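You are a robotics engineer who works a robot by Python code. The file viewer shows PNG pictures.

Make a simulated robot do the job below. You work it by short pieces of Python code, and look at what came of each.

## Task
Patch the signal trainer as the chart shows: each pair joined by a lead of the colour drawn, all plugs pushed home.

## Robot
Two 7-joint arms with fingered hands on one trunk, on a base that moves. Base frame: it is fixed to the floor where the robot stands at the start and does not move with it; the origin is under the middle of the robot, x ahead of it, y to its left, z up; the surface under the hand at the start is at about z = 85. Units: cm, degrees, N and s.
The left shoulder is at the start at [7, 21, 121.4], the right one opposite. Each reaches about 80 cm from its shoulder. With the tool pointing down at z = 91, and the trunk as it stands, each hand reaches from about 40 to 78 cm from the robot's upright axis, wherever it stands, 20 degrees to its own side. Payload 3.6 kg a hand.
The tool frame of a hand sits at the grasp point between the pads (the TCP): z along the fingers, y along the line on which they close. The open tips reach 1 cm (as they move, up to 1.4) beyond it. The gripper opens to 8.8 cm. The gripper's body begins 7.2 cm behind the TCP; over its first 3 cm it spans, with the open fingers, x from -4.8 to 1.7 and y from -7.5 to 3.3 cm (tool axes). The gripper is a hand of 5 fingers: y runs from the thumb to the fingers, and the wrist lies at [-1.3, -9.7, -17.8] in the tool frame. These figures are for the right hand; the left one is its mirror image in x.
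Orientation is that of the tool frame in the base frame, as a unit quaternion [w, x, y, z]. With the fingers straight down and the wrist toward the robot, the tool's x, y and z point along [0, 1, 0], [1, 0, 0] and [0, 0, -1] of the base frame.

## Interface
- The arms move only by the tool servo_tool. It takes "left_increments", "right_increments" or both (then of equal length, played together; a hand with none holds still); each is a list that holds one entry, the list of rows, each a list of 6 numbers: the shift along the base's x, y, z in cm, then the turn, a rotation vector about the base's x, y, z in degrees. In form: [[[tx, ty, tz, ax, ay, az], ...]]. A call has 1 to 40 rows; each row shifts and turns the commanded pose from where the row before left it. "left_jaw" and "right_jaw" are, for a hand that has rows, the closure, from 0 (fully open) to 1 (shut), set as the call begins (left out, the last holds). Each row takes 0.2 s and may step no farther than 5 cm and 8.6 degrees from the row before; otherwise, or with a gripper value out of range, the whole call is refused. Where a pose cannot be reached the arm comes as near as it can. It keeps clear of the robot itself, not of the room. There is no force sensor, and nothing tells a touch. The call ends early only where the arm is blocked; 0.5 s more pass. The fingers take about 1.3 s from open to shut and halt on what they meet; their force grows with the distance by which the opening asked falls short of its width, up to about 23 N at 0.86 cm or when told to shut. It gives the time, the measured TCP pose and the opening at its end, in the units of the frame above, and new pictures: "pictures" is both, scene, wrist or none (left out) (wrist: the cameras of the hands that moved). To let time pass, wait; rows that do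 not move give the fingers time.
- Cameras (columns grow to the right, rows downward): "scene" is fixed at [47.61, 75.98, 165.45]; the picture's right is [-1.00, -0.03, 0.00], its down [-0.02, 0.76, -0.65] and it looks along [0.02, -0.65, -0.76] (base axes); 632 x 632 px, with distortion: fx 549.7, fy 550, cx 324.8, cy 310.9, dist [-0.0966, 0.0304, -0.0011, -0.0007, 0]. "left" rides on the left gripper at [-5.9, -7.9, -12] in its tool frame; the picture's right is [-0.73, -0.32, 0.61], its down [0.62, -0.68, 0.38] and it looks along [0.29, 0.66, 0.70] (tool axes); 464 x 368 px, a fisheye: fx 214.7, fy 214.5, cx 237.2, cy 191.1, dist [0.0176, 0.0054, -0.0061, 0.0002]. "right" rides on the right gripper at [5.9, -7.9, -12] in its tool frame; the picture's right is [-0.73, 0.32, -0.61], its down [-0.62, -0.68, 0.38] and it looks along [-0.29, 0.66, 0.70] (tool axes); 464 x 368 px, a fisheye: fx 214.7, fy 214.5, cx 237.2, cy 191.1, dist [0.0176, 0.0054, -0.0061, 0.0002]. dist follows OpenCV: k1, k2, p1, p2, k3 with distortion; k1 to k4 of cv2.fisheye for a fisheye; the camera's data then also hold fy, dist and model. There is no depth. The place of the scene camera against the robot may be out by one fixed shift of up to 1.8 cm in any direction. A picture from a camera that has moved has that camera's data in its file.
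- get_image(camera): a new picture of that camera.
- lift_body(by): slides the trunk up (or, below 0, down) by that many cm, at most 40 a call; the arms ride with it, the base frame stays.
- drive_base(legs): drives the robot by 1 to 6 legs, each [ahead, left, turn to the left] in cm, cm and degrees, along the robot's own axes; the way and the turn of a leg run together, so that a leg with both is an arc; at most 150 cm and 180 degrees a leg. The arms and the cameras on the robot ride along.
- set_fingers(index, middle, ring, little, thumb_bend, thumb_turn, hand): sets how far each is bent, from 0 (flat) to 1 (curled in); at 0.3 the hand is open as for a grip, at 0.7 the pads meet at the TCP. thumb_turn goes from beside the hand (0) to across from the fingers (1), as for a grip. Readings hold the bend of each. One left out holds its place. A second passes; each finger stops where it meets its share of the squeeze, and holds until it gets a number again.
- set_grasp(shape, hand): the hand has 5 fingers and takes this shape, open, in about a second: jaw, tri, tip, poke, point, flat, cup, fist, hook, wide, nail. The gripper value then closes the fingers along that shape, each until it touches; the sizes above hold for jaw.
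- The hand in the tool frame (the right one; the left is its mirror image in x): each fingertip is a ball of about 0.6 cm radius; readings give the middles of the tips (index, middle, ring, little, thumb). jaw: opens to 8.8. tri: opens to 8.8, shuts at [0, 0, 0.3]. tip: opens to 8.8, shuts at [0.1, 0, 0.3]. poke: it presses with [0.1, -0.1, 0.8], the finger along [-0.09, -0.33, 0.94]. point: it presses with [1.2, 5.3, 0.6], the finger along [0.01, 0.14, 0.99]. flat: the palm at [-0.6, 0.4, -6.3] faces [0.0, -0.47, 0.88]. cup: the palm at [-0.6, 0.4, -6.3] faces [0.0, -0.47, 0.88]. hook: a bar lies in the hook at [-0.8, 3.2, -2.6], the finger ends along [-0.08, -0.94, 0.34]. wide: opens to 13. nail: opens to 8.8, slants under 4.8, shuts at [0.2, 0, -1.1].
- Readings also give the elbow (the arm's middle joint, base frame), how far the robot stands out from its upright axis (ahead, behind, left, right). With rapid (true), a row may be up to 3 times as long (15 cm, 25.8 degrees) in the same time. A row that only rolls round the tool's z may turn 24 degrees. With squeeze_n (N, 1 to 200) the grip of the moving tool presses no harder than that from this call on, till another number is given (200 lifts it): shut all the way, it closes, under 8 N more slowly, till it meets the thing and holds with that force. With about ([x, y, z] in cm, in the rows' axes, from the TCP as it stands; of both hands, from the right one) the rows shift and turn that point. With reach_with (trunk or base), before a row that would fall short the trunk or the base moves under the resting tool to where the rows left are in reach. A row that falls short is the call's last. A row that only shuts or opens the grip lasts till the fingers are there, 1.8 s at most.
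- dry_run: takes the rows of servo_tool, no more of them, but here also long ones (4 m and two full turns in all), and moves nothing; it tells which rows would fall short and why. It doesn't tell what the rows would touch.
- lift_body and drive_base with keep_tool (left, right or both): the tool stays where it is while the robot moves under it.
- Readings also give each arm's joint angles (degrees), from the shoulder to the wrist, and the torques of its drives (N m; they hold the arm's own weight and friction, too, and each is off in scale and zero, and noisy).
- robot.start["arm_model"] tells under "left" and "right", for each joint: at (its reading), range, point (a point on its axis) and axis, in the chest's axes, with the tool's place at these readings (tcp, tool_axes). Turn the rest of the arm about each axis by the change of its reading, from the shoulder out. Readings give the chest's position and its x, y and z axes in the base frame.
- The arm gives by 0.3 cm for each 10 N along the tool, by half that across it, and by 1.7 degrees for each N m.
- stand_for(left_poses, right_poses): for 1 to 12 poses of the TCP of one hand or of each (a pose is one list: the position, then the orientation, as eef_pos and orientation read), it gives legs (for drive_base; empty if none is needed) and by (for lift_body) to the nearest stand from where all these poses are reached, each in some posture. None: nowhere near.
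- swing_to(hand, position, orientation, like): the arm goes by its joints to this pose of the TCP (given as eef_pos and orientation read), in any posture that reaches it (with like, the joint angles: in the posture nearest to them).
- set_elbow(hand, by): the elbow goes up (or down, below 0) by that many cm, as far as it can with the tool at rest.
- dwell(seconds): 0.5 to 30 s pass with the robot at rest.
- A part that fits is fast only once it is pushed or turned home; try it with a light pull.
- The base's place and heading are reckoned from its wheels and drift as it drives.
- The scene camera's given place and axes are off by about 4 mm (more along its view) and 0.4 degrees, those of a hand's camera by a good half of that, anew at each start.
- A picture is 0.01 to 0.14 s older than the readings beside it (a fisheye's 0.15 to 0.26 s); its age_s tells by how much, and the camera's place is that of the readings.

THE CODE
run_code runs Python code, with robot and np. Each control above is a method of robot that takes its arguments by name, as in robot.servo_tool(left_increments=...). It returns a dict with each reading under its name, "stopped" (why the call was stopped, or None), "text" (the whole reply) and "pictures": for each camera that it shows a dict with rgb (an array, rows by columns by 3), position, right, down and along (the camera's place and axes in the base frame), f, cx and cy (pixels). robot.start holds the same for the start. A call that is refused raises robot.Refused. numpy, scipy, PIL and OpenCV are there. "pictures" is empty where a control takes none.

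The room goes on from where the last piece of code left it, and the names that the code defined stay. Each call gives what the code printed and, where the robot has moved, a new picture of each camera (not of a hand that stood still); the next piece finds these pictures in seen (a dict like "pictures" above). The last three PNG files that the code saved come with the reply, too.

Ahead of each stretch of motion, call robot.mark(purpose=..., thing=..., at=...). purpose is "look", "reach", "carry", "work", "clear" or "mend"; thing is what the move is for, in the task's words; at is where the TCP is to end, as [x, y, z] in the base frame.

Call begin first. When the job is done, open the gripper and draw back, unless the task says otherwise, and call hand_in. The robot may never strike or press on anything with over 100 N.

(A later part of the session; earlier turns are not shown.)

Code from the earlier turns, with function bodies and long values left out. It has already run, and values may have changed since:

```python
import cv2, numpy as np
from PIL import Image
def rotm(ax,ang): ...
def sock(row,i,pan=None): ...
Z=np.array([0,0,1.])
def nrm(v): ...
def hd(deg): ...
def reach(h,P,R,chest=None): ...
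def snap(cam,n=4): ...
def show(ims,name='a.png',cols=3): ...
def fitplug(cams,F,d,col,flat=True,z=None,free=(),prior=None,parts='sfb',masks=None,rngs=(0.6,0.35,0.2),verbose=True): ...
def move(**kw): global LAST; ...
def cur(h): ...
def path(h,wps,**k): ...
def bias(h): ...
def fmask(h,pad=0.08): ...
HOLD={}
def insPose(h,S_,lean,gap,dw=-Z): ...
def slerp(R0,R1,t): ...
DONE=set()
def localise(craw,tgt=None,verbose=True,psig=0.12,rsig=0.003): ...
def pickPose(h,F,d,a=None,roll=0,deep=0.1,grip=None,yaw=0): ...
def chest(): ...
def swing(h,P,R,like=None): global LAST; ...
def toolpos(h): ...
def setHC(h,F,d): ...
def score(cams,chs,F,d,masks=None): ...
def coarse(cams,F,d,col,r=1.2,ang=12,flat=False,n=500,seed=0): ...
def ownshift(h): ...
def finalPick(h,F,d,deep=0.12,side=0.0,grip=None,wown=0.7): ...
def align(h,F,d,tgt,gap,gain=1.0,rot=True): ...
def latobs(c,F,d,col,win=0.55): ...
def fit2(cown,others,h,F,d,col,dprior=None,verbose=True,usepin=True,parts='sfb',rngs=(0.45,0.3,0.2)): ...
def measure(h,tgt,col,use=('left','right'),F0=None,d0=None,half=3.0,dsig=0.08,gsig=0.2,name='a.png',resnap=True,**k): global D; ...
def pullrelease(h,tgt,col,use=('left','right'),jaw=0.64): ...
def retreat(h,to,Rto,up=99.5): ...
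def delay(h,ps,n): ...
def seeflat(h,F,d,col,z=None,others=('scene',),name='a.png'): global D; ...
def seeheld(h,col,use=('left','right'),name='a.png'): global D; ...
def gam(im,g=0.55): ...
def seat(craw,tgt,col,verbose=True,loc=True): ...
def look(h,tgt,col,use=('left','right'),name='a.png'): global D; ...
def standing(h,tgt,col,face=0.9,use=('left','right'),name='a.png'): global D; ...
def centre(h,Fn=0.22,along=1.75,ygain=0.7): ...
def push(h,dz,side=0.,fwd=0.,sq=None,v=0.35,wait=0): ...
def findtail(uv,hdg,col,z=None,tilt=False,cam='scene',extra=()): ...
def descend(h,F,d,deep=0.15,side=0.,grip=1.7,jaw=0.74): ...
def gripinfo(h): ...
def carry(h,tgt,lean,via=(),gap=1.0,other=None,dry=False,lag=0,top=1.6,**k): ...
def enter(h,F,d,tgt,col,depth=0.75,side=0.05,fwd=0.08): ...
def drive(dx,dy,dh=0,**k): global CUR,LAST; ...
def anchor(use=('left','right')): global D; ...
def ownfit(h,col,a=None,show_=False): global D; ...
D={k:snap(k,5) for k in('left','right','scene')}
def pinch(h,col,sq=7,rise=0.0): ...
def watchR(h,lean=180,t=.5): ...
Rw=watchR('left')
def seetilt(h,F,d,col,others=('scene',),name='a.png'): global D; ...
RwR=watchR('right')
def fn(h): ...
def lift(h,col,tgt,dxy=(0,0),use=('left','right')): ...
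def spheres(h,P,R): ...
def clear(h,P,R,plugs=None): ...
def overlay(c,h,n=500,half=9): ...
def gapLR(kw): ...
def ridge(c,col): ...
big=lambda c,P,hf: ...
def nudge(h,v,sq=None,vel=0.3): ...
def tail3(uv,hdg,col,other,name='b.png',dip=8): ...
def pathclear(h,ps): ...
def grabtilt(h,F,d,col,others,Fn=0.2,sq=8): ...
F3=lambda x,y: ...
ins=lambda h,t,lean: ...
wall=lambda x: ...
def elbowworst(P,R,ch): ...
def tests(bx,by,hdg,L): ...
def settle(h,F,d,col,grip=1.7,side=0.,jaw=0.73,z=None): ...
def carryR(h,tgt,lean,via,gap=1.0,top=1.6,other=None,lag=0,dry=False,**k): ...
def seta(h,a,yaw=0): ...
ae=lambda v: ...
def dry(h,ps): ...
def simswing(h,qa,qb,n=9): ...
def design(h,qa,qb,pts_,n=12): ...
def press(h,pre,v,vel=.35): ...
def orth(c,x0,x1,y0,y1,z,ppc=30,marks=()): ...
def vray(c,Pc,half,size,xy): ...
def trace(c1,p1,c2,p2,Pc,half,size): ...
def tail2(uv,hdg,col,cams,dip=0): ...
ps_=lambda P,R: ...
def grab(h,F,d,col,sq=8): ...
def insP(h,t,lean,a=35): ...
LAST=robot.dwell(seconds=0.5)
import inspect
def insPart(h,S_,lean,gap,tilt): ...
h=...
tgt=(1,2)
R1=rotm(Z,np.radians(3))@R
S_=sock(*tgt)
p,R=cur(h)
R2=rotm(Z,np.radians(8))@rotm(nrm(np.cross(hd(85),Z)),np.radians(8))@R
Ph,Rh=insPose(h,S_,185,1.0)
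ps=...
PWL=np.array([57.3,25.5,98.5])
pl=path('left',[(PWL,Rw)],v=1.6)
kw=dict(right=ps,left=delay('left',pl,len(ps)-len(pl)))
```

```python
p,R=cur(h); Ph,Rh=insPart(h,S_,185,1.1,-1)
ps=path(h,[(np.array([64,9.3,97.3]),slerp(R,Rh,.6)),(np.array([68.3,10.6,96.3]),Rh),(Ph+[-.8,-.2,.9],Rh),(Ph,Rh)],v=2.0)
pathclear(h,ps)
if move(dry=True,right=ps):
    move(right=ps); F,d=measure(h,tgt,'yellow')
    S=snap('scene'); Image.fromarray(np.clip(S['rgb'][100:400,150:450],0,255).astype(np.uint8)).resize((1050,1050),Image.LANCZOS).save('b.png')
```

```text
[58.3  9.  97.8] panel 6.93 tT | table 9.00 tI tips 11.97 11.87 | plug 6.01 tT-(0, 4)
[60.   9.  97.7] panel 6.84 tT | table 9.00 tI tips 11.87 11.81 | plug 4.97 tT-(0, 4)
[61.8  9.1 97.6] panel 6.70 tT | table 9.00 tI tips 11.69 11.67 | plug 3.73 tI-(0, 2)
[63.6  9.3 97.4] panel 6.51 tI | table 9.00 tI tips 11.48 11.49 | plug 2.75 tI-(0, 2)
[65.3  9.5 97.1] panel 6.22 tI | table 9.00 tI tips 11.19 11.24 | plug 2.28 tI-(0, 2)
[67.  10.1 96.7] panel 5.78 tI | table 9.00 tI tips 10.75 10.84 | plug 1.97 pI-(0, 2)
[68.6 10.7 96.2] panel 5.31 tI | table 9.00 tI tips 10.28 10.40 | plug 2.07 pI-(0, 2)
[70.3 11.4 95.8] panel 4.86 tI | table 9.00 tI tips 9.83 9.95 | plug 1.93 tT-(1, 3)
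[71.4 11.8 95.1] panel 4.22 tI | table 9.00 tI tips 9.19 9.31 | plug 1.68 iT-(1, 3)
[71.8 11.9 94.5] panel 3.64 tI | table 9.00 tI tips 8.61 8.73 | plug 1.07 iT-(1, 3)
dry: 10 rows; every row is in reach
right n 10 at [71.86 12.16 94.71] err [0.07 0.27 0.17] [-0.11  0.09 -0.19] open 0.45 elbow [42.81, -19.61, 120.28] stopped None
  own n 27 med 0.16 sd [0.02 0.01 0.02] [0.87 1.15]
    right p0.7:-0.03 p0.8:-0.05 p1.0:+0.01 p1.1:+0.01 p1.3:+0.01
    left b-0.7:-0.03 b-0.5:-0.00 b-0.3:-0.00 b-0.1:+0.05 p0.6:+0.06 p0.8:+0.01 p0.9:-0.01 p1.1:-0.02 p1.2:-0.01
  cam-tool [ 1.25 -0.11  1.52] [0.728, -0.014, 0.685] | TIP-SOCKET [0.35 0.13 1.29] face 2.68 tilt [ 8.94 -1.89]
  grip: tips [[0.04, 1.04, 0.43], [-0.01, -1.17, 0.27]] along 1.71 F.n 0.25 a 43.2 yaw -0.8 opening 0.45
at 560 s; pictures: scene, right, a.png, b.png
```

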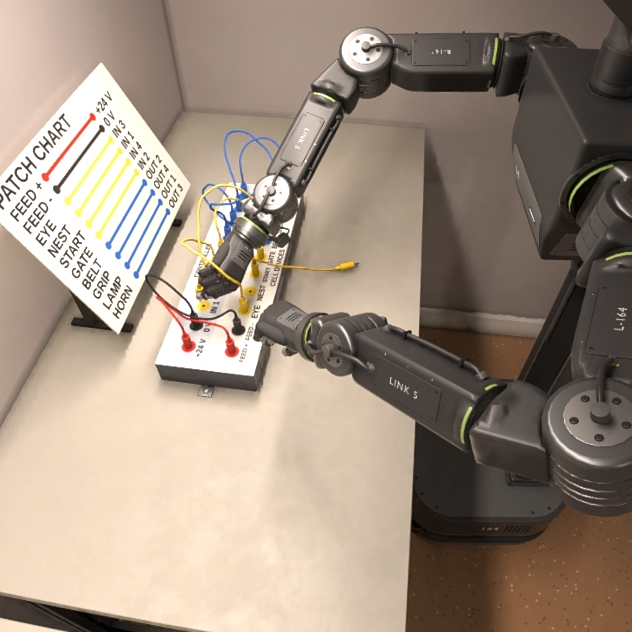

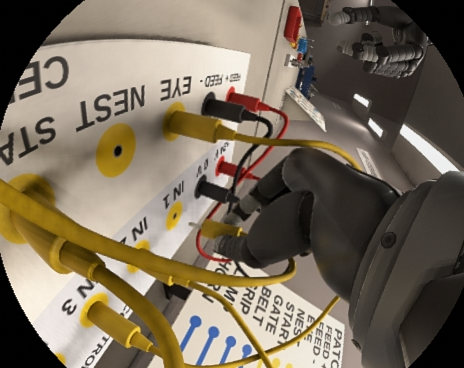

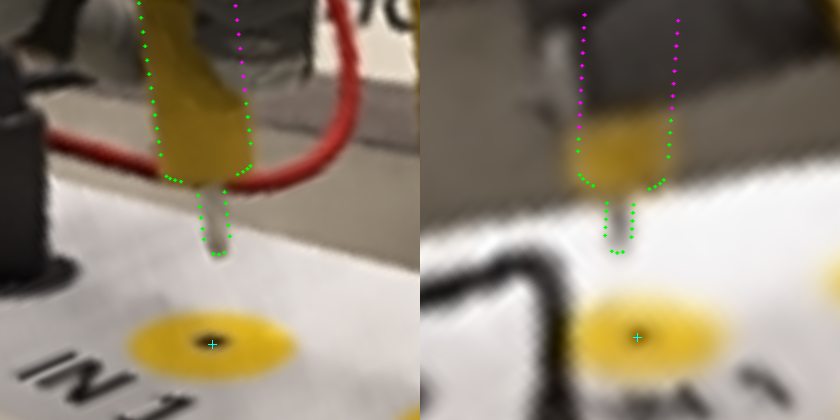

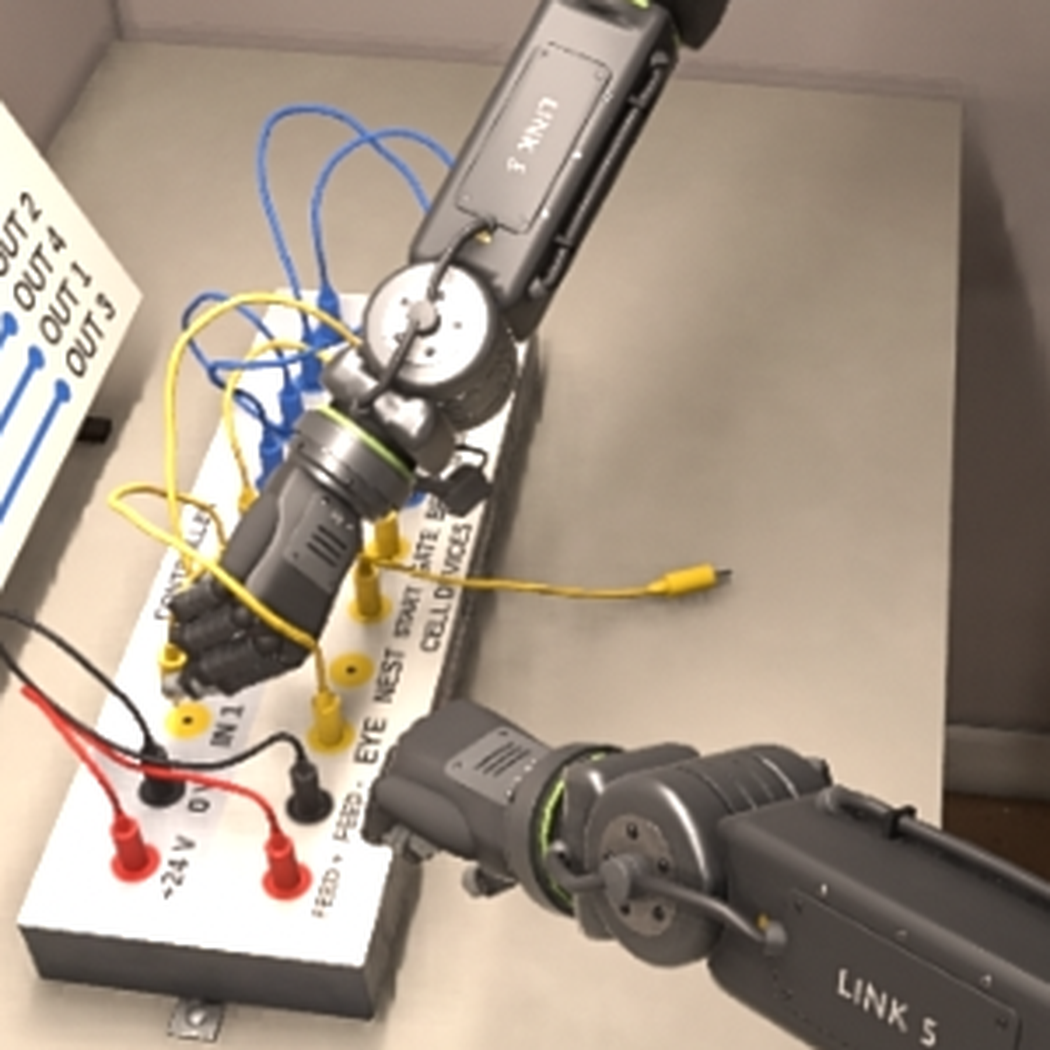

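```python
P,R=align(h,F,d,tgt,0.4,.85); print(clear(h,P+bias(h)-[0,0,1.8],R))
ps=path(h,[(P,R)],v=.4,w=2.5)
if move(dry=True,right=ps):
    move(right=ps); F,d=measure(h,tgt,'yellow',dsig=.05,gsig=.08)
```

```text
panel 1.20 tT | table 6.93 pI tips 6.21 6.17 | plug -0.02 iT-(1, 3)
dry: 5 rows; every row is in reach
right n 5 at [72.05 11.84 93.71] err [ 0.18  0.17 -0.01] [-0.02 -0.01 -0.19] open 0.45 elbow [43.02, -18.6, 121.21] stopped None
  own n 24 med 0.14 sd [0.02 0.01 0.02] [0.82 1.07]
    right p0.4:+0.00 p0.5:+0.01 p0.7:-0.01 p0.8:+0.00 p1.0:+0.01 p1.1:+0.00 p1.3:+0.02
    left b-0.7:+0.01 b-0.5:+0.06 b-0.3:+0.07 b-0.1:+0.01 p0.5:-0.00 p0.7:-0.00 p0.8:-0.01 p1.0:-0.01 p1.1:-0.02 p1.3:-0.01
  cam-tool [ 1.19 -0.07  1.61] [0.731, -0.025, 0.681] | TIP-SOCKET [ 0.08 -0.02  0.39] face 1.79 tilt [ 1.15 -0.8 ]
  grip: tips [[0.04, 1.04, 0.43], [-0.01, -1.17, 0.27]] along 1.71 F.n 0.37 a 43.0 yaw -1.5 opening 0.45
at 561 s; pictures: scene, right, a.png
```

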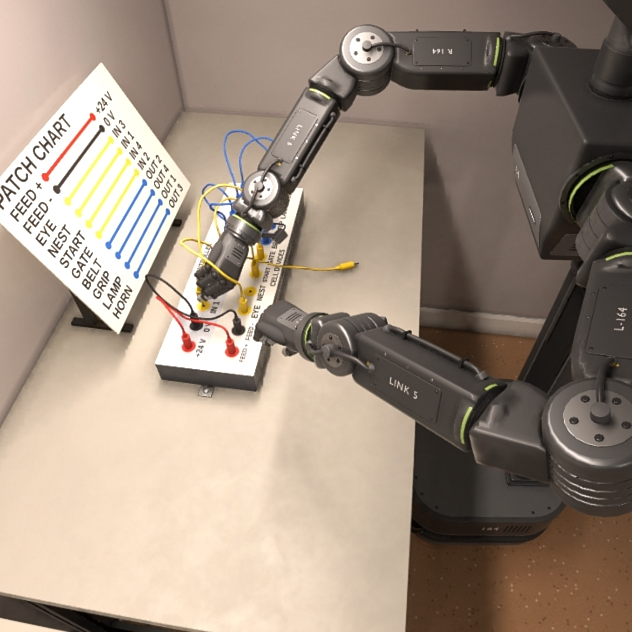

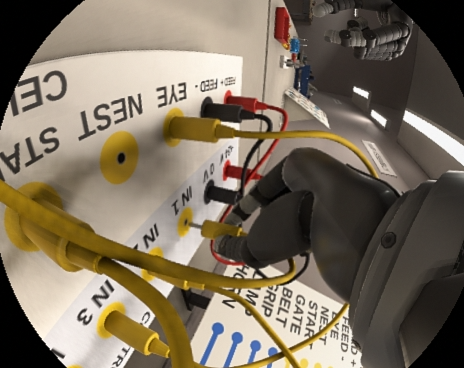

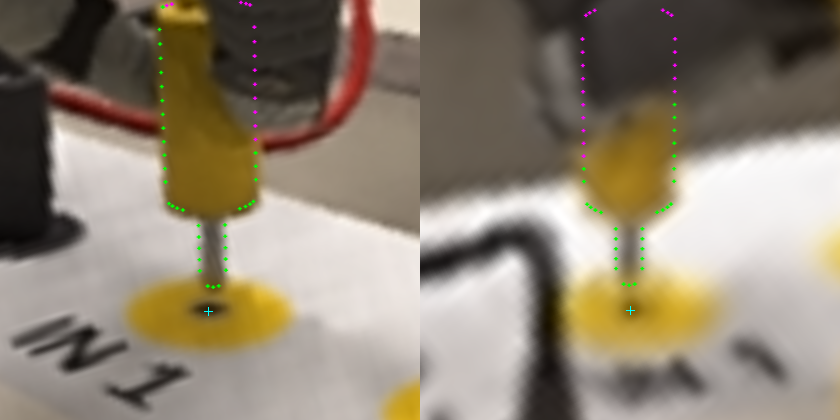

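```python
enter(h,F,d,tgt,'yellow',depth=.75)
```

```text
torques before [12.67, -0.42, 3.81, -1.25] tool [-0.35  0.    3.75]
right n 5 at [71.98 12.02 92.68] err [0.1  0.37 0.1 ] [-0.27 -0.02 -0.18] open 0.47 elbow [43.29, -18.53, 120.42] stopped None
  gap by top rim [(-0.5, 1.06, 29), (0.5, 0.94, 1)] view hdg 37
  gap by top rim [(-0.5, 0.1, 0), (0.5, -0.18, 0)] view hdg -31
  tips [[0.12, 0.99, 0.39], [-0.04, -1.13, 0.29]] torques [10.51, -0.21, 2.81, -0.67] tips-socket [[-0.25, 1.12, 2.31], [0.01, -0.98, 2.48]] tool [-0.35  0.11  2.66]
at 563 s; pictures: scene, right, a.png
```

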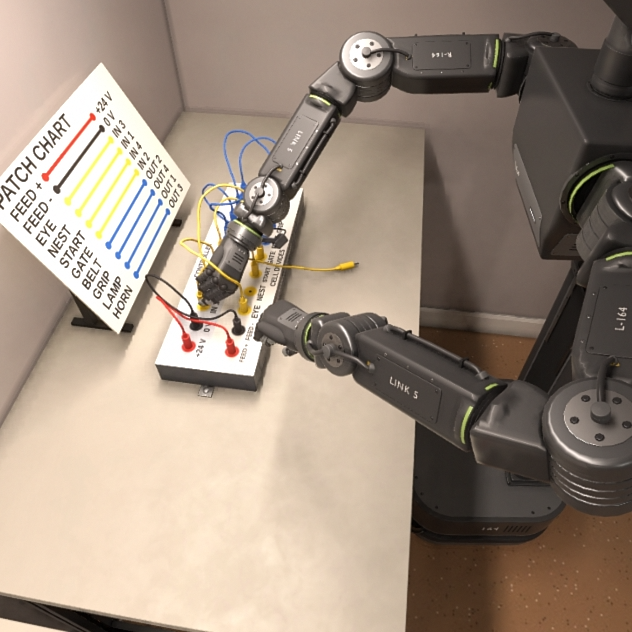

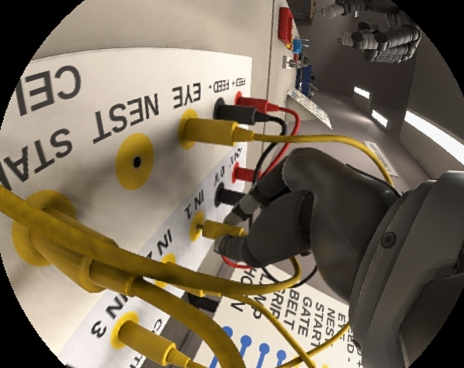

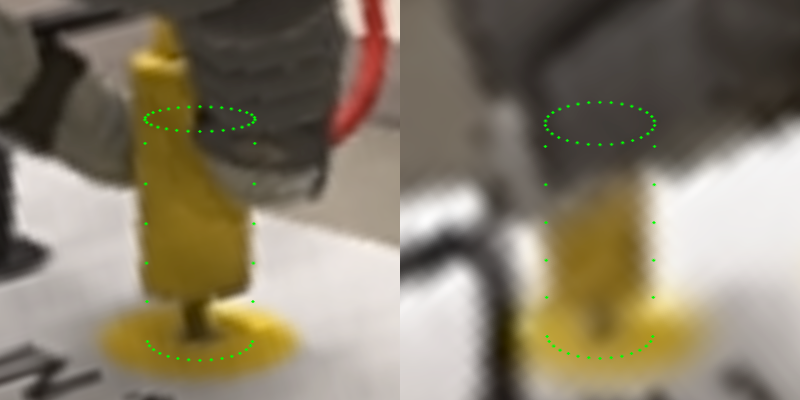

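```python
press(h,(.09,-.1,0),(.17,-.3,-1.35))
look(h,tgt,'yellow')
```

```text
right n 7 at [71.91 11.73 91.76] err [-0.14  0.38  0.53] [ 0.15 -0.25 -0.25] open 0.33 elbow [42.79, -18.65, 119.23] stopped None
  gap by top rim [(-0.5, -0.08, 30), (0.5, 0.1, 1)] view hdg 37
  gap by top rim [(-0.5, 0.92, 0), (0.5, 0.12, 0)] view hdg -31
  tips [[0.12, 0.99, 0.39], [-0.12, -0.98, 0.2]] torques [4.96, 1.35, -0.55, -0.46] tips-socket [[-0.22, 1.01, 1.44], [0.0, -0.95, 1.72]] tool [-0.33 -0.    1.77]
at 565 s; pictures: scene, right, a.png
```

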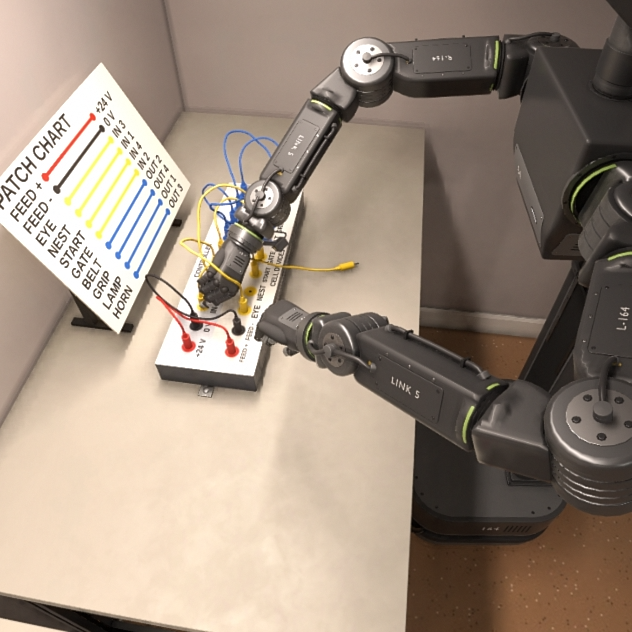

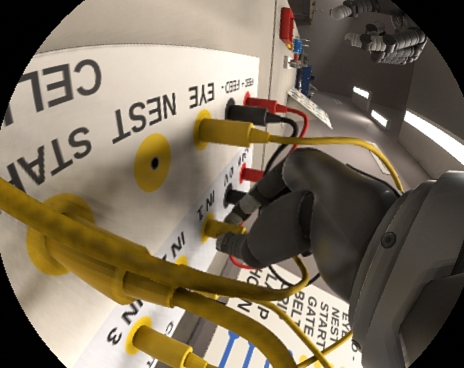

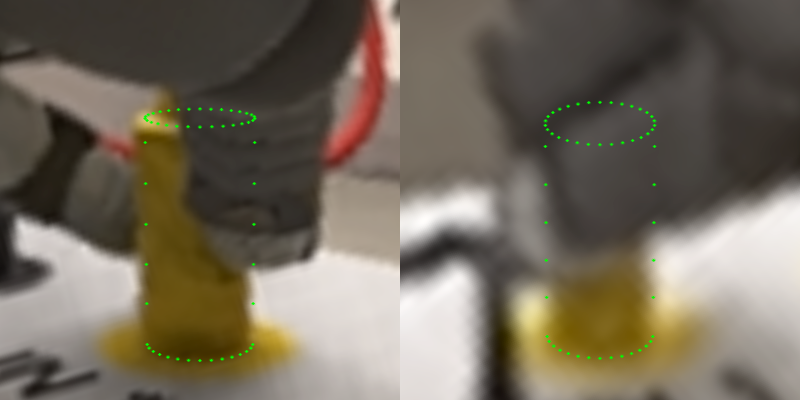

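```python
exec(inspect.getsource(pullrelease).replace("e[1]*.7,0.95]","e[1]*.7,1.15]"),globals())
pullrelease(h,tgt,'yellow',jaw=.72)
S=snap('scene'); Image.fromarray(np.clip(S['rgb'][100:400,150:450],0,255).astype(np.uint8)).resize((1050,1050),Image.LANCZOS).save('b.png')
```

```text
right n 4 at [72.02 11.92 92.19] err [ 0.04  0.31 -0.19] [-0.32 -0.02 -0.08] open 0.42 elbow [43.38, -18.21, 120.02] stopped None
 pull torques [13.56, -0.87, 5.12, -1.7]
right n 1 at [72.08 11.91 92.33] err [ 0.1   0.3  -0.05] [-0.32 -0.02 -0.08] open 2.69 elbow [43.12, -18.05, 120.13] stopped None
  gap by top rim [(-0.5, -0.08, 46), (0.5, 0.58, 22)] view hdg 37
  gap by top rim [(-0.5, 1.12, 0), (0.5, 0.42, 0)] view hdg -31
  tips [[0.05, 1.77, 0.28], [0.02, -1.89, 0.17]] torques [12.26, 0.23, 4.22, -0.59] tips-socket [[-0.27, 1.71, 1.98], [0.07, -1.93, 2.06]] tool [-0.25 -0.07  2.2 ]
at 568 s; pictures: scene, right, a.png, b.png
```

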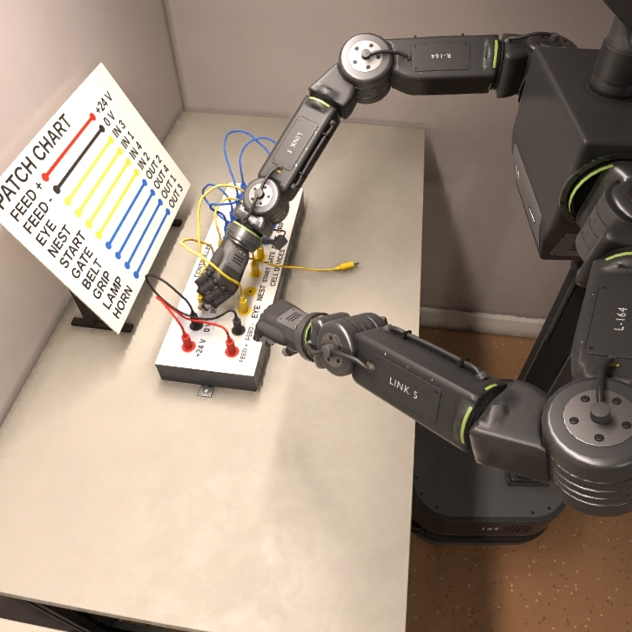

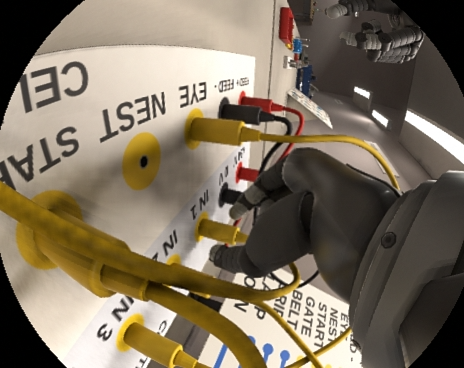

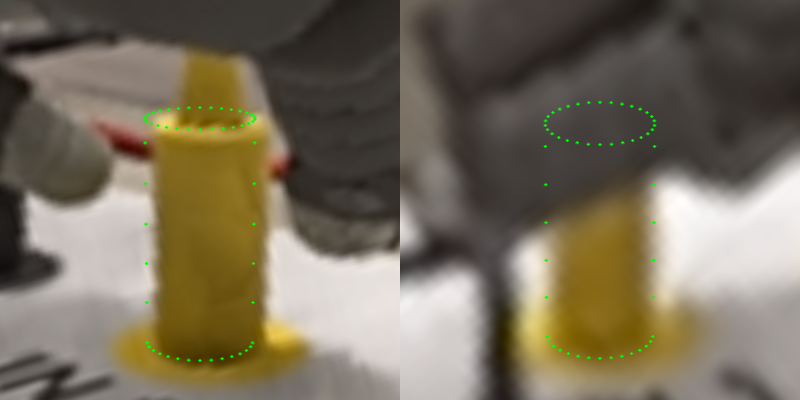

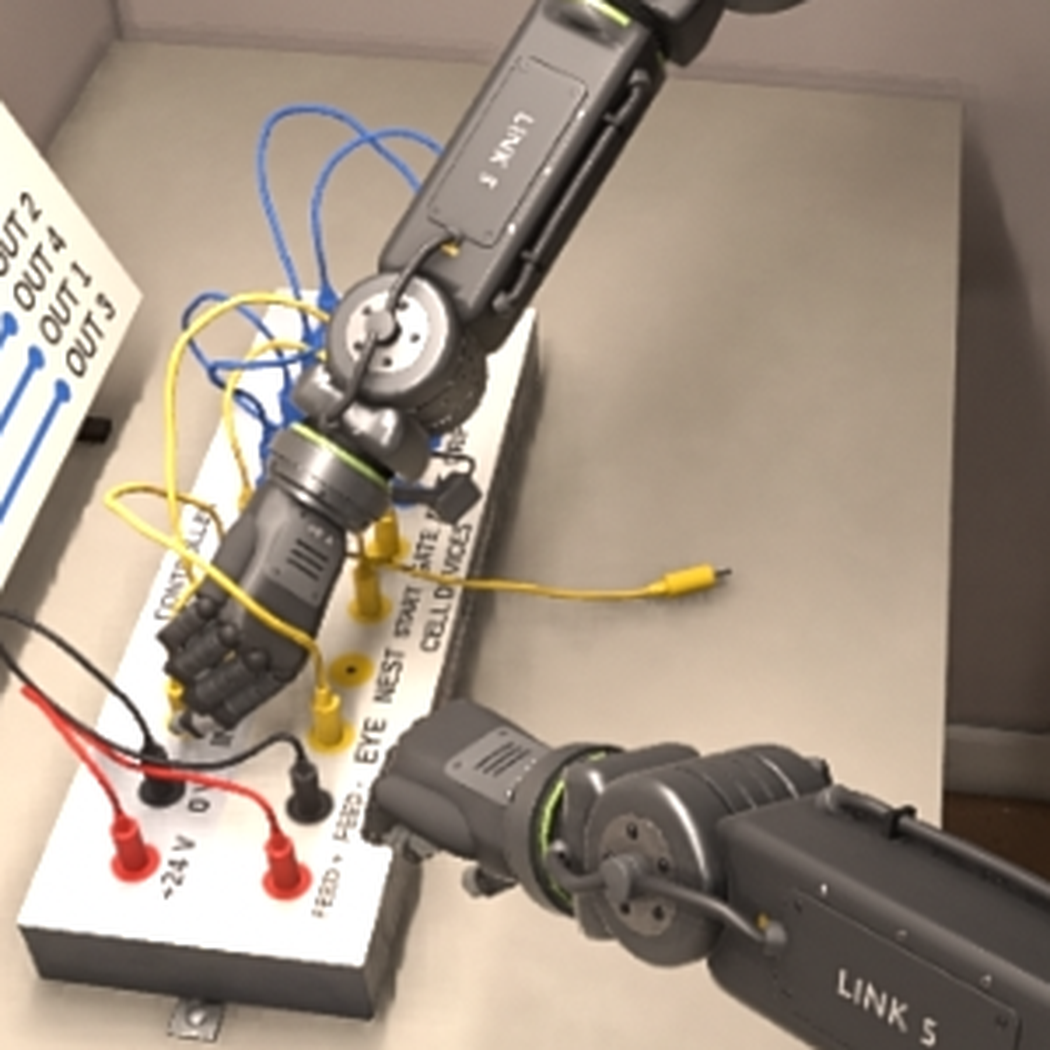

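```python
DONE.add((1,2))
Fb,db,im=findtail((347,265.7),-160,'yellow'); show([im],'a.png')
db=nrm(db-Z*.06); Fb=Fb+[0,.05,.03]
ch=chest()
for a,roll,yaw in[(35,0,0),(35,0,6),(35,5,8),(35,0,12)]:
    P,Rp=pickPose('left',Fb,db,a=a,roll=roll,yaw=yaw); print(a,roll,yaw,P,reach('left',P,Rp,ch)[0].round(0),clear('left',P,Rp))
P,Rp=pickPose('left',Fb,db,a=35,yaw=4)
p,R=cur('right'); PW=np.array([53,-15,99.5])
pr=path('right',[(p+[-2.6,-.5,1.8],R),(np.array([64.5,9.5,96.3]),R),(np.array([56,6.5,99.5]),slerp(R,RwR,.25)),(np.array([53,-5,101.5]),slerp(R,RwR,.7)),(PW,RwR)])
pl_,Rl=cur('left')
pl=path('left',[(np.array([51,15,97.]),slerp(Rl,Rp,.5)),(P+[0,1.5,6],Rp),(P+[0,0,1.5],Rp)])
print(len(pr),len(pl))
for dl in(5,7,9):
    kw=dict(right=pr,left=delay('left',pl,dl)); print(dl,gapLR(kw))
move(dry=True,**kw); pathclear('right',pr[:7]); pathclear('left',pl[::2])
```

```text
F [45.04 -3.88 85.72] d [-0.925, -0.379, -0.0] hdg -157.7 {} n [38] med px [0.14] sd [0.03 0.05 0.  ] [1.93 0.17]
35 0 0 [46.85 -3.16 85.98] [ 51.  21. -74.  86.  91. -55.  -9.] panel 3.89 mL | table 0.87 pR tips 0.02 0.02 | plug 7.95 pa1-(0, 5)
35 0 6 [46.77 -2.97 85.98] [ 48.  23. -72.  90.  84. -53.  -1.] panel 4.15 mL | table 0.87 pR tips 0.02 0.02 | plug 8.37 mL-(0, 5)
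35 5 8 [46.73 -2.91 85.98] [ 46.  25. -72.  93.  84. -47.  -3.] panel 4.41 mL | table 0.96 pR tips 0.19 -0.14 | plug 8.53 mL-(0, 5)
35 0 12 [46.67 -2.8  85.98] [ 45.  24. -70.  94.  76. -51.   8.] panel 4.50 mL | table 0.87 pR tips 0.02 0.02 | plug 8.59 mL-(0, 5)
14 12
5 10.1
7 10.1
9 10.1
dry: 21 rows; every row is in reach
[70.8 11.4 93.3] panel 2.41 tT | table 8.14 pI tips 7.43 7.38 | plug 0.73 iT-(1, 3)
[68.2 10.8 94.8] panel 3.88 tT | table 9.00 tI tips 8.90 8.85 | plug 1.05 pI-(0, 2)
[65.2  9.8 96. ] panel 5.12 tT | table 9.00 tI tips 10.13 10.09 | plug 1.22 tI-(0, 2)
[62.   8.8 97.2] panel 6.27 tT | table 9.00 tI tips 11.43 11.24 | plug 3.55 tI-(0, 2)
[58.5  7.8 98.5] panel 7.41 tT | table 9.00 tI tips 12.74 12.35 | plug 5.80 tT-(0, 4)
[56.1  6.6 99.4] panel 8.74 tT | table 9.00 tI tips 13.78 13.22 | plug 8.01 tT-(0, 4)
[ 54.9   4.7 100.1] panel 9.72 tT | table 9.00 tI tips 14.58 13.83 | plug 9.42 tT-(0, 4)
[56.4 24.3 98.4] panel 8.71 tI | table 9.00 tI tips 13.00 11.83 | plug 8.30 tI-(0, 0)
[52.9 18.9 97.7] panel 9.49 tI | table 9.00 tI tips 12.10 11.31 | plug 10.59 pL-(0, 0)
[50.3 13.  96.6] panel 10.02 pL | table 9.00 tI tips 10.88 10.41 | plug 10.65 pL-(0, 2)
[48.2  5.9 95.2] panel 9.07 pL | table 9.00 tI tips 9.38 9.13 | plug 10.24 mL-(0, 4)
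[46.9 -0.2 93.1] panel 7.30 mL | table 8.11 pR tips 7.12 7.06 | plug 8.81 mL-(0, 5)
[46.8 -2.7 88.9] panel 4.40 mL | table 3.79 pR tips 2.94 2.94 | plug 8.24 mL-(0, 5)
at 568 s; pictures: scene, a.png
```

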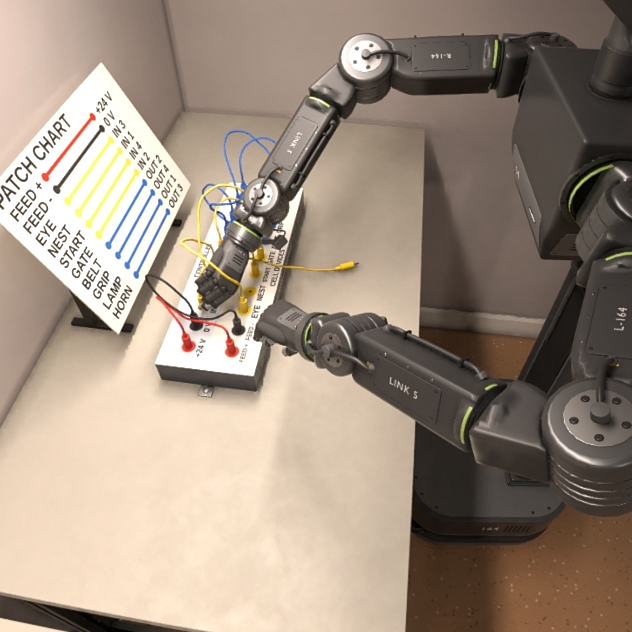

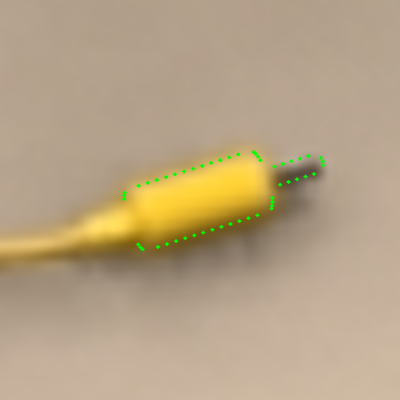

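```python
kw=dict(right=pr,left=delay('left',pl,6))
robot.mark(purpose="reach",thing="free plug of the yellow lead in IN 1",at=(P+[0,0,1.5]).tolist())
move(**kw,left_jaw=.68)
h='left'; F,d=seetilt('left',Fb,db,'yellow',('right',)); setHC(h,F,d); gripinfo(h); print(LAST['left_joint angles'])
```

```text
left n 18 at [46.68 -2.96 87.48] err [-0.12  0.07  0.  ] [ 0.36 -0.27  0.31] open 2.81 elbow [41.21, 34.9, 113.91] stopped None
right n 18 at [ 53.15 -14.55  99.3 ] err [ 0.15  0.45 -0.2 ] [ 0.19  0.19 -0.16] open 2.67 elbow [22.43, -45.22, 123.31] stopped None
  F [45.23 -3.59 85.77] d [-0.921, -0.386, -0.045] hdg -157.3 dip -2.6 pin z 85.71 offs [[-0.11, -0.05, 0.04], [0.11, 0.05, -0.04]]
  ownshift [-0.08  0.11  0.17] yaw off -3.8 a 33.7
  grip: tips [[-0.05, 2.01, 0.3], [0.01, -2.05, 0.16]] along 1.49 F.n 1.81 a 33.6 yaw -3.8 opening 2.81
[76.9, 23.2, -108.4, 92.4, 114.0, -28.5, -6.4]
at 573 s; pictures: scene, right, left, a.png
```

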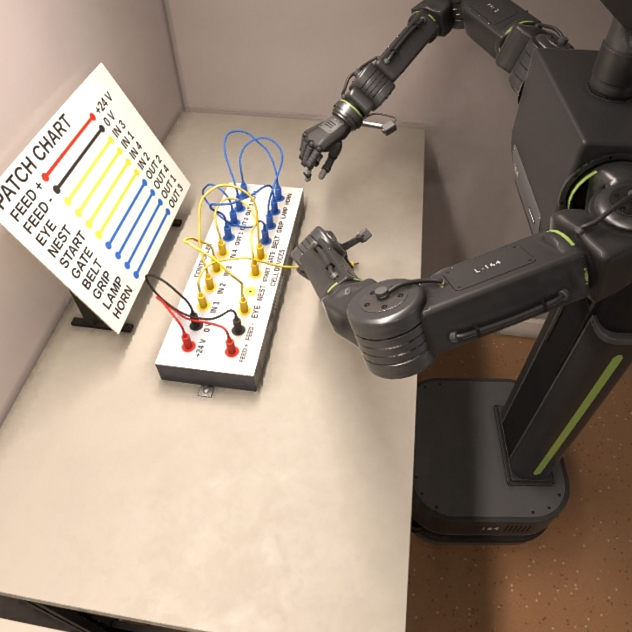

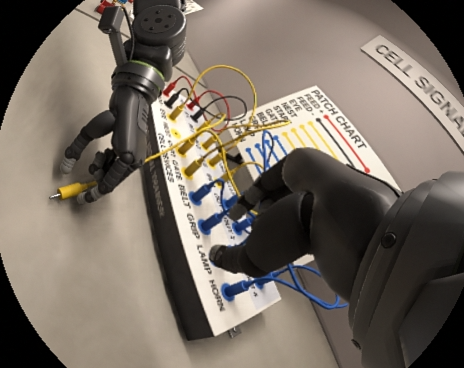

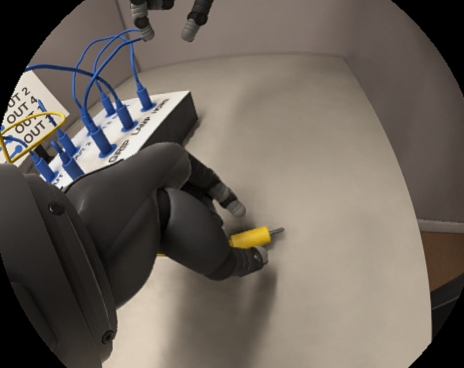

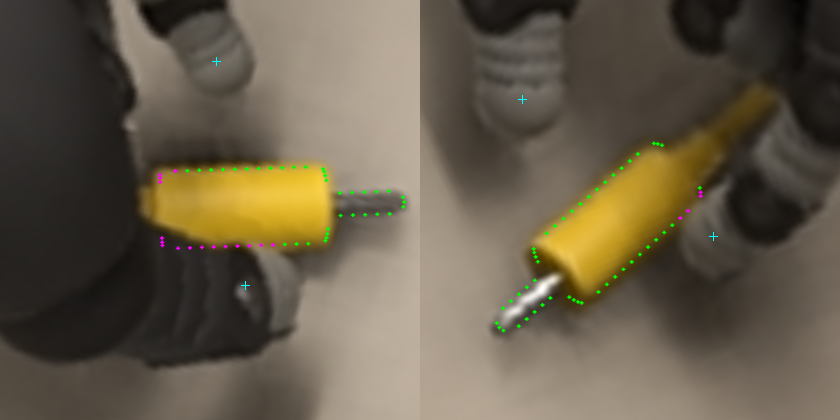

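```python
c=localise(D['left'],verbose=False)
F,d=fitplug([c],np.r_[F[:2],85.77],d,'yellow',z=85.77,flat=False,prior=lambda F_,d_:[(d_[2]+.045)/.005,(F_[2]-85.77)/.01],rngs=(.35,.2,.2),masks=fmask('left'))
F,d=grab('left',F,d,'yellow')
```

```text
F [45.11 -3.66 85.77] d [-0.924, -0.38, -0.045] hdg -157.6 {} n [22] med px [0.15] sd [0.02 0.02 0.  ] [0.91 0.29]
  turn -3.3 left -0.8
  settle 0 to go [ 0.24 -0.08 -1.46] rem 1.46
left n 5 at [47.02 -3.   86.08] err [-0.02  0.12  0.06] [ 0.19 -0.16  0.13] open 2.41 elbow [40.64, 34.34, 112.27] stopped None
  settle 1 to go [-0.09 -0.07  0.04] rem -0.04
  grip: tips [[-0.02, 1.81, 0.26], [0.09, -1.86, 0.35]] along 1.87 F.n 0.30 a 33.8 yaw 0.6 opening 2.41
[85.86 85.74]
left n 1 at [47.02 -2.98 86.09] err [-0.02  0.14  0.07] [ 0.19 -0.16  0.13] open 0.5 elbow [40.64, 34.34, 112.27] stopped None
  grip: tips [[0.02, 1.01, 0.38], [-0.08, -1.13, 0.26]] along 1.85 F.n 0.28 a 33.9 yaw 2.3 opening 0.5
at 575 s; pictures: scene, left, a.png
```

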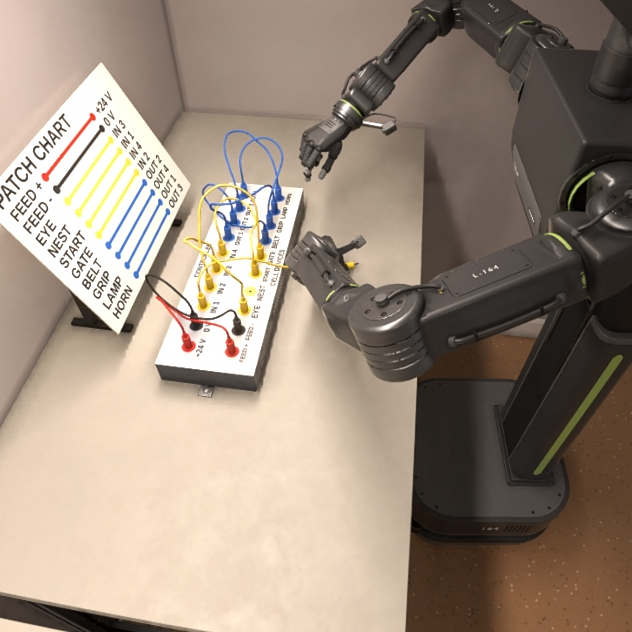

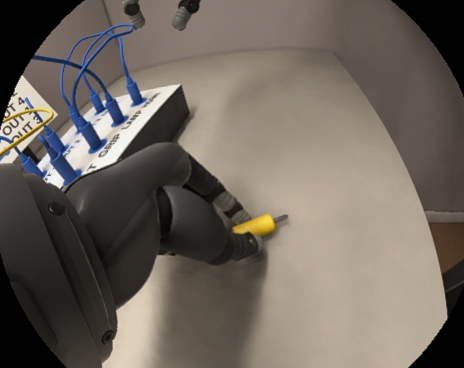

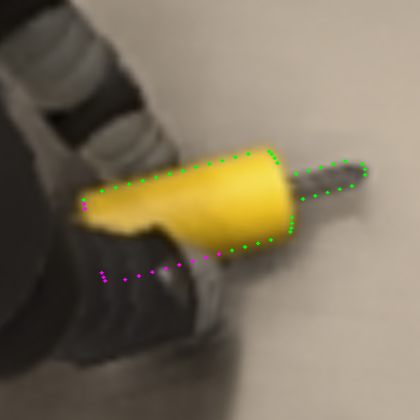

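```python
tgt=(0,3)
F,d=lift('left','yellow',tgt,dxy=(1.5,1.5))
print(HOLD['left'],LAST['left_joint angles'])
```

```text
left n 7 at [48.51 -1.42 90.37] err [-0.03  0.2  -0.15] [ 0.3  -0.14  0.1 ] open 0.7 elbow [40.85, 35.97, 114.96] stopped None
  F [46.74 -2.37 90.17] cam-tool [-1.47  0.15  1.38] [-0.851, -0.006, 0.526]
  grip: tips [[0.0, 1.06, 0.38], [-0.02, -1.15, 0.31]] along 1.78 F.n 0.40 a 31.7 yaw -0.4 opening 0.7
(array([-1.61,  0.19,  1.21]), array([-0.85, -0.01,  0.53])) [77.6, 25.0, -103.2, 90.3, 118.7, -37.4, -13.0]
at 577 s; pictures: scene, left, a.png
```

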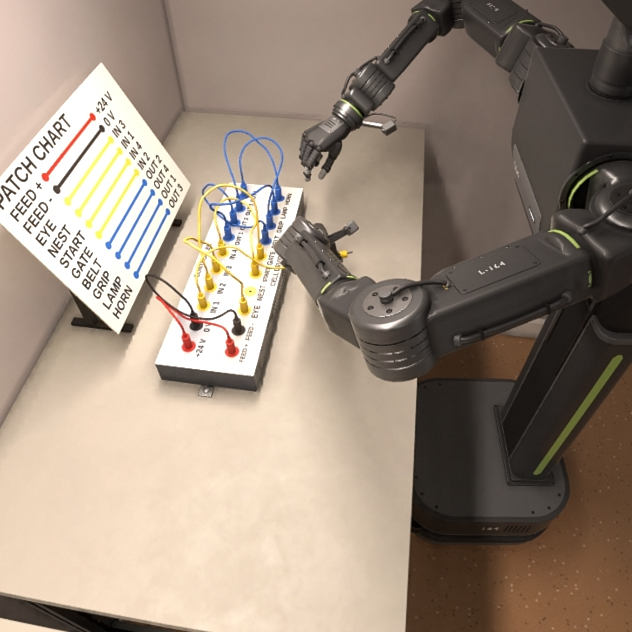

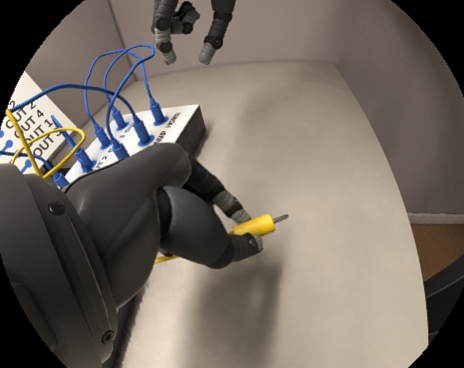

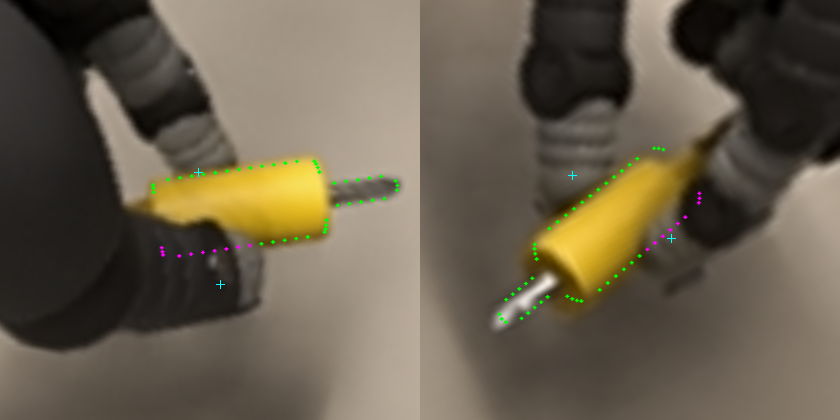

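```python
p,R=cur(h); Ph,Rh=insPose(h,sock(*tgt),175,1.2); print(clear(h,Ph-[0,0,2.6],Rh))
ps=path(h,[(np.array([50.5,2,96.]),slerp(R,Rh,.3)),(np.array([52.5,5,99.5]),slerp(R,Rh,.65)),(np.array([56.5,7.5,100.5]),Rh),(Ph+[-1.5,0,3.2],Rh),(Ph,Rh)])
PW2=np.array([54,-11,98.]); pr=path('right',[(PW2,RwR)],v=1.2)
kw=dict(left=ps,right=delay('right',pr,len(ps)-len(pr)-2)); print(gapLR(kw),len(ps),clear('right',PW2,RwR)); pathclear(h,ps[::3])
if move(dry=True,**kw):
    robot.mark(purpose="carry",thing="yellow plug to NEST",at=Ph.tolist()); move(**kw); print(LAST['left_joint angles'])
    F,d=measure(h,tgt,'yellow')
    S=snap('scene'); Image.fromarray(np.clip(S['rgb'][100:400,130:430],0,255).astype(np.uint8)).resize((1050,1050),Image.LANCZOS).save('b.png')
```

```text
panel 1.23 tT | table 6.46 cam tips 6.22 6.20 | plug 0.65 iT-(0, 2)
10.2 17 panel 7.70 tT | table 9.00 tI tips 12.65 11.38 | plug 7.03 tI-(0, 7)
[48.8 -1.1 91.3] panel 4.66 mL | table 6.39 pR tips 5.37 5.32 | plug 6.42 mL-(0, 5)
[50.3  1.7 95.5] panel 8.63 pL | table 9.00 tI tips 9.69 9.39 | plug 9.09 pL-(0, 5)
[51.6  3.8 98.4] panel 10.14 tI | table 9.00 tI tips 12.63 12.24 | plug 11.27 tI-(0, 5)
[53.2  5.7 99.9] panel 10.62 tI | table 9.00 tI tips 14.10 13.79 | plug 10.70 tI-(0, 4)
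[ 56.1   7.4 100.5] panel 10.11 tT | table 9.00 tI tips 14.65 14.60 | plug 8.97 tI-(0, 4)
[63.6  8.4 96.1] panel 5.26 tT | table 9.00 tI tips 10.25 10.23 | plug 2.20 tT-(0, 2)
dry: 17 rows; every row is in reach
left n 17 at [63.83  8.53 94.83] err [-0.22  0.15  0.16] [-0.1  -0.13 -0.11] open 0.68 elbow [37.3, 43.78, 115.5] stopped None
right n 17 at [ 54.15 -10.65  97.85] err [ 0.15  0.35 -0.15] [ 0.19  0.19 -0.16] open 2.67 elbow [26.42, -43.55, 121.51] stopped None
[78.3, 41.3, -105.3, 105.4, 2.6, -20.5, 10.9]
  own n 20 med 0.15 sd [0.02 0.01 0.02] [0.87 1.09]
    left p0.7:+0.01 p0.9:+0.03 p1.2:+0.03
    right b-0.7:+0.01 b-0.5:+0.01 b-0.3:+0.02 b-0.1:-0.00 p0.5:-0.02 p0.6:-0.00 p0.8:-0.00 p0.9:+0.00 p1.1:+0.00 p1.2:+0.00
  cam-tool [-1.6   0.02  1.21] [-0.854, 0.001, 0.52] | TIP-SOCKET [-0.15  0.34  1.48] face 2.88 tilt [-0.28 -0.6 ]
  grip: tips [[-0.17, 1.06, 0.39], [-0.09, -1.04, 0.09]] along 1.76 F.n 0.20 a 31.3 yaw 0.1 opening 0.68
at 581 s; pictures: scene, right, left, a.png, b.png
```

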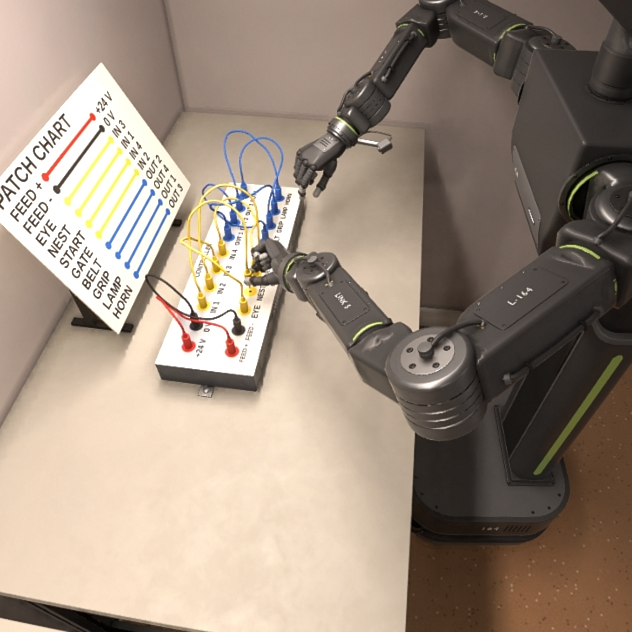

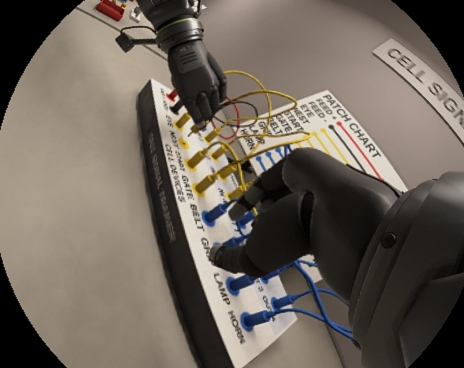

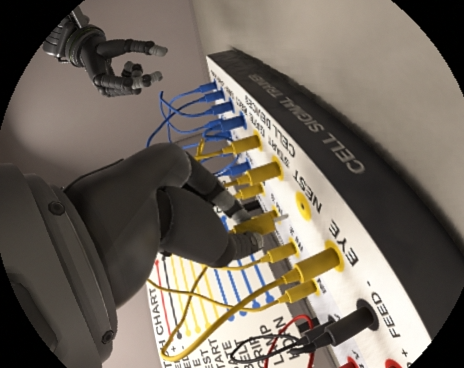

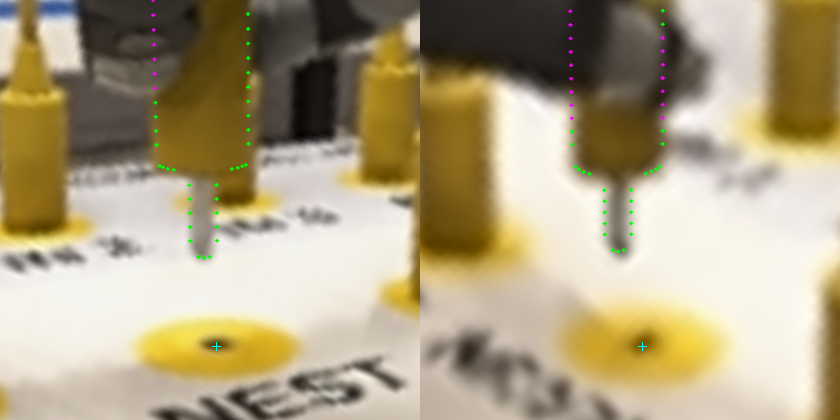

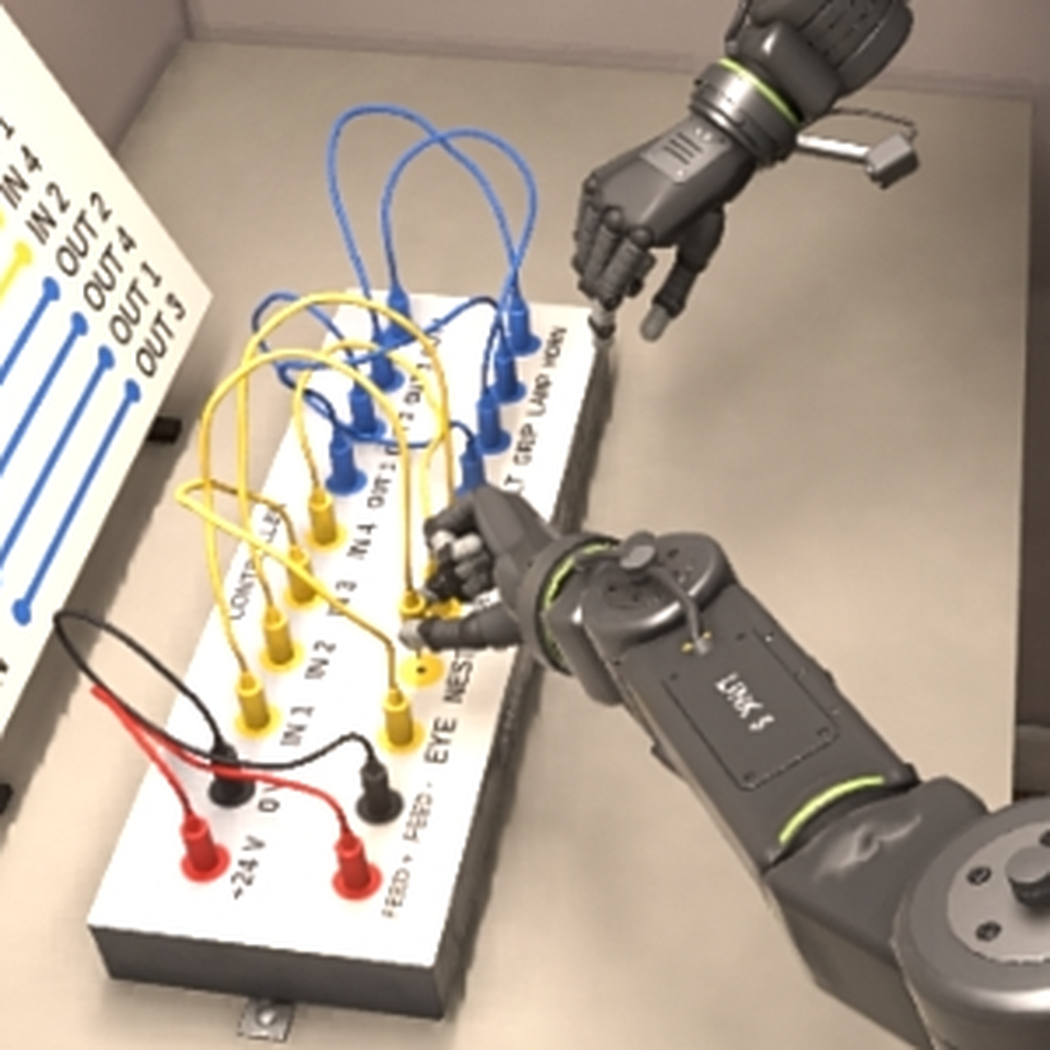

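```python
move(left=path(h,[align(h,F,d,tgt,0.45,.5)],v=.45,w=3))
F,d=measure(h,tgt,'yellow',dsig=.03,gsig=.06)
```

```text
left n 4 at [64.02  8.12 93.6 ] err [-0.17  0.1  -0.04] [-0.01 -0.42 -0.15] open 0.75 elbow [37.58, 43.27, 115.17] stopped None
  own n 24 med 0.22 sd [0.01 0.01 0.01] [0.6  0.79]
    left p0.2:-0.01 p0.4:+0.01 p0.5:-0.01 p0.7:+0.02 p0.8:-0.01 p1.0:+0.02 p1.1:-0.00 p1.3:+0.01
    right b-0.9:-0.01 b-0.7:-0.02 b-0.5:+0.02 b-0.3:-0.02 p0.6:+0.01 p0.7:+0.01 p0.9:+0.01 p1.0:+0.00 p1.2:-0.01
  cam-tool [-1.6  -0.09  1.25] [-0.854, -0.04, 0.518] | TIP-SOCKET [0.09 0.18 0.1 ] face 1.50 tilt [0.06 2.36]
  grip: tips [[-0.17, 1.06, 0.39], [-0.12, -1.08, 0.18]] along 1.75 F.n 0.24 a 31.2 yaw -2.3 opening 0.75
at 582 s; pictures: scene, left, a.png
```

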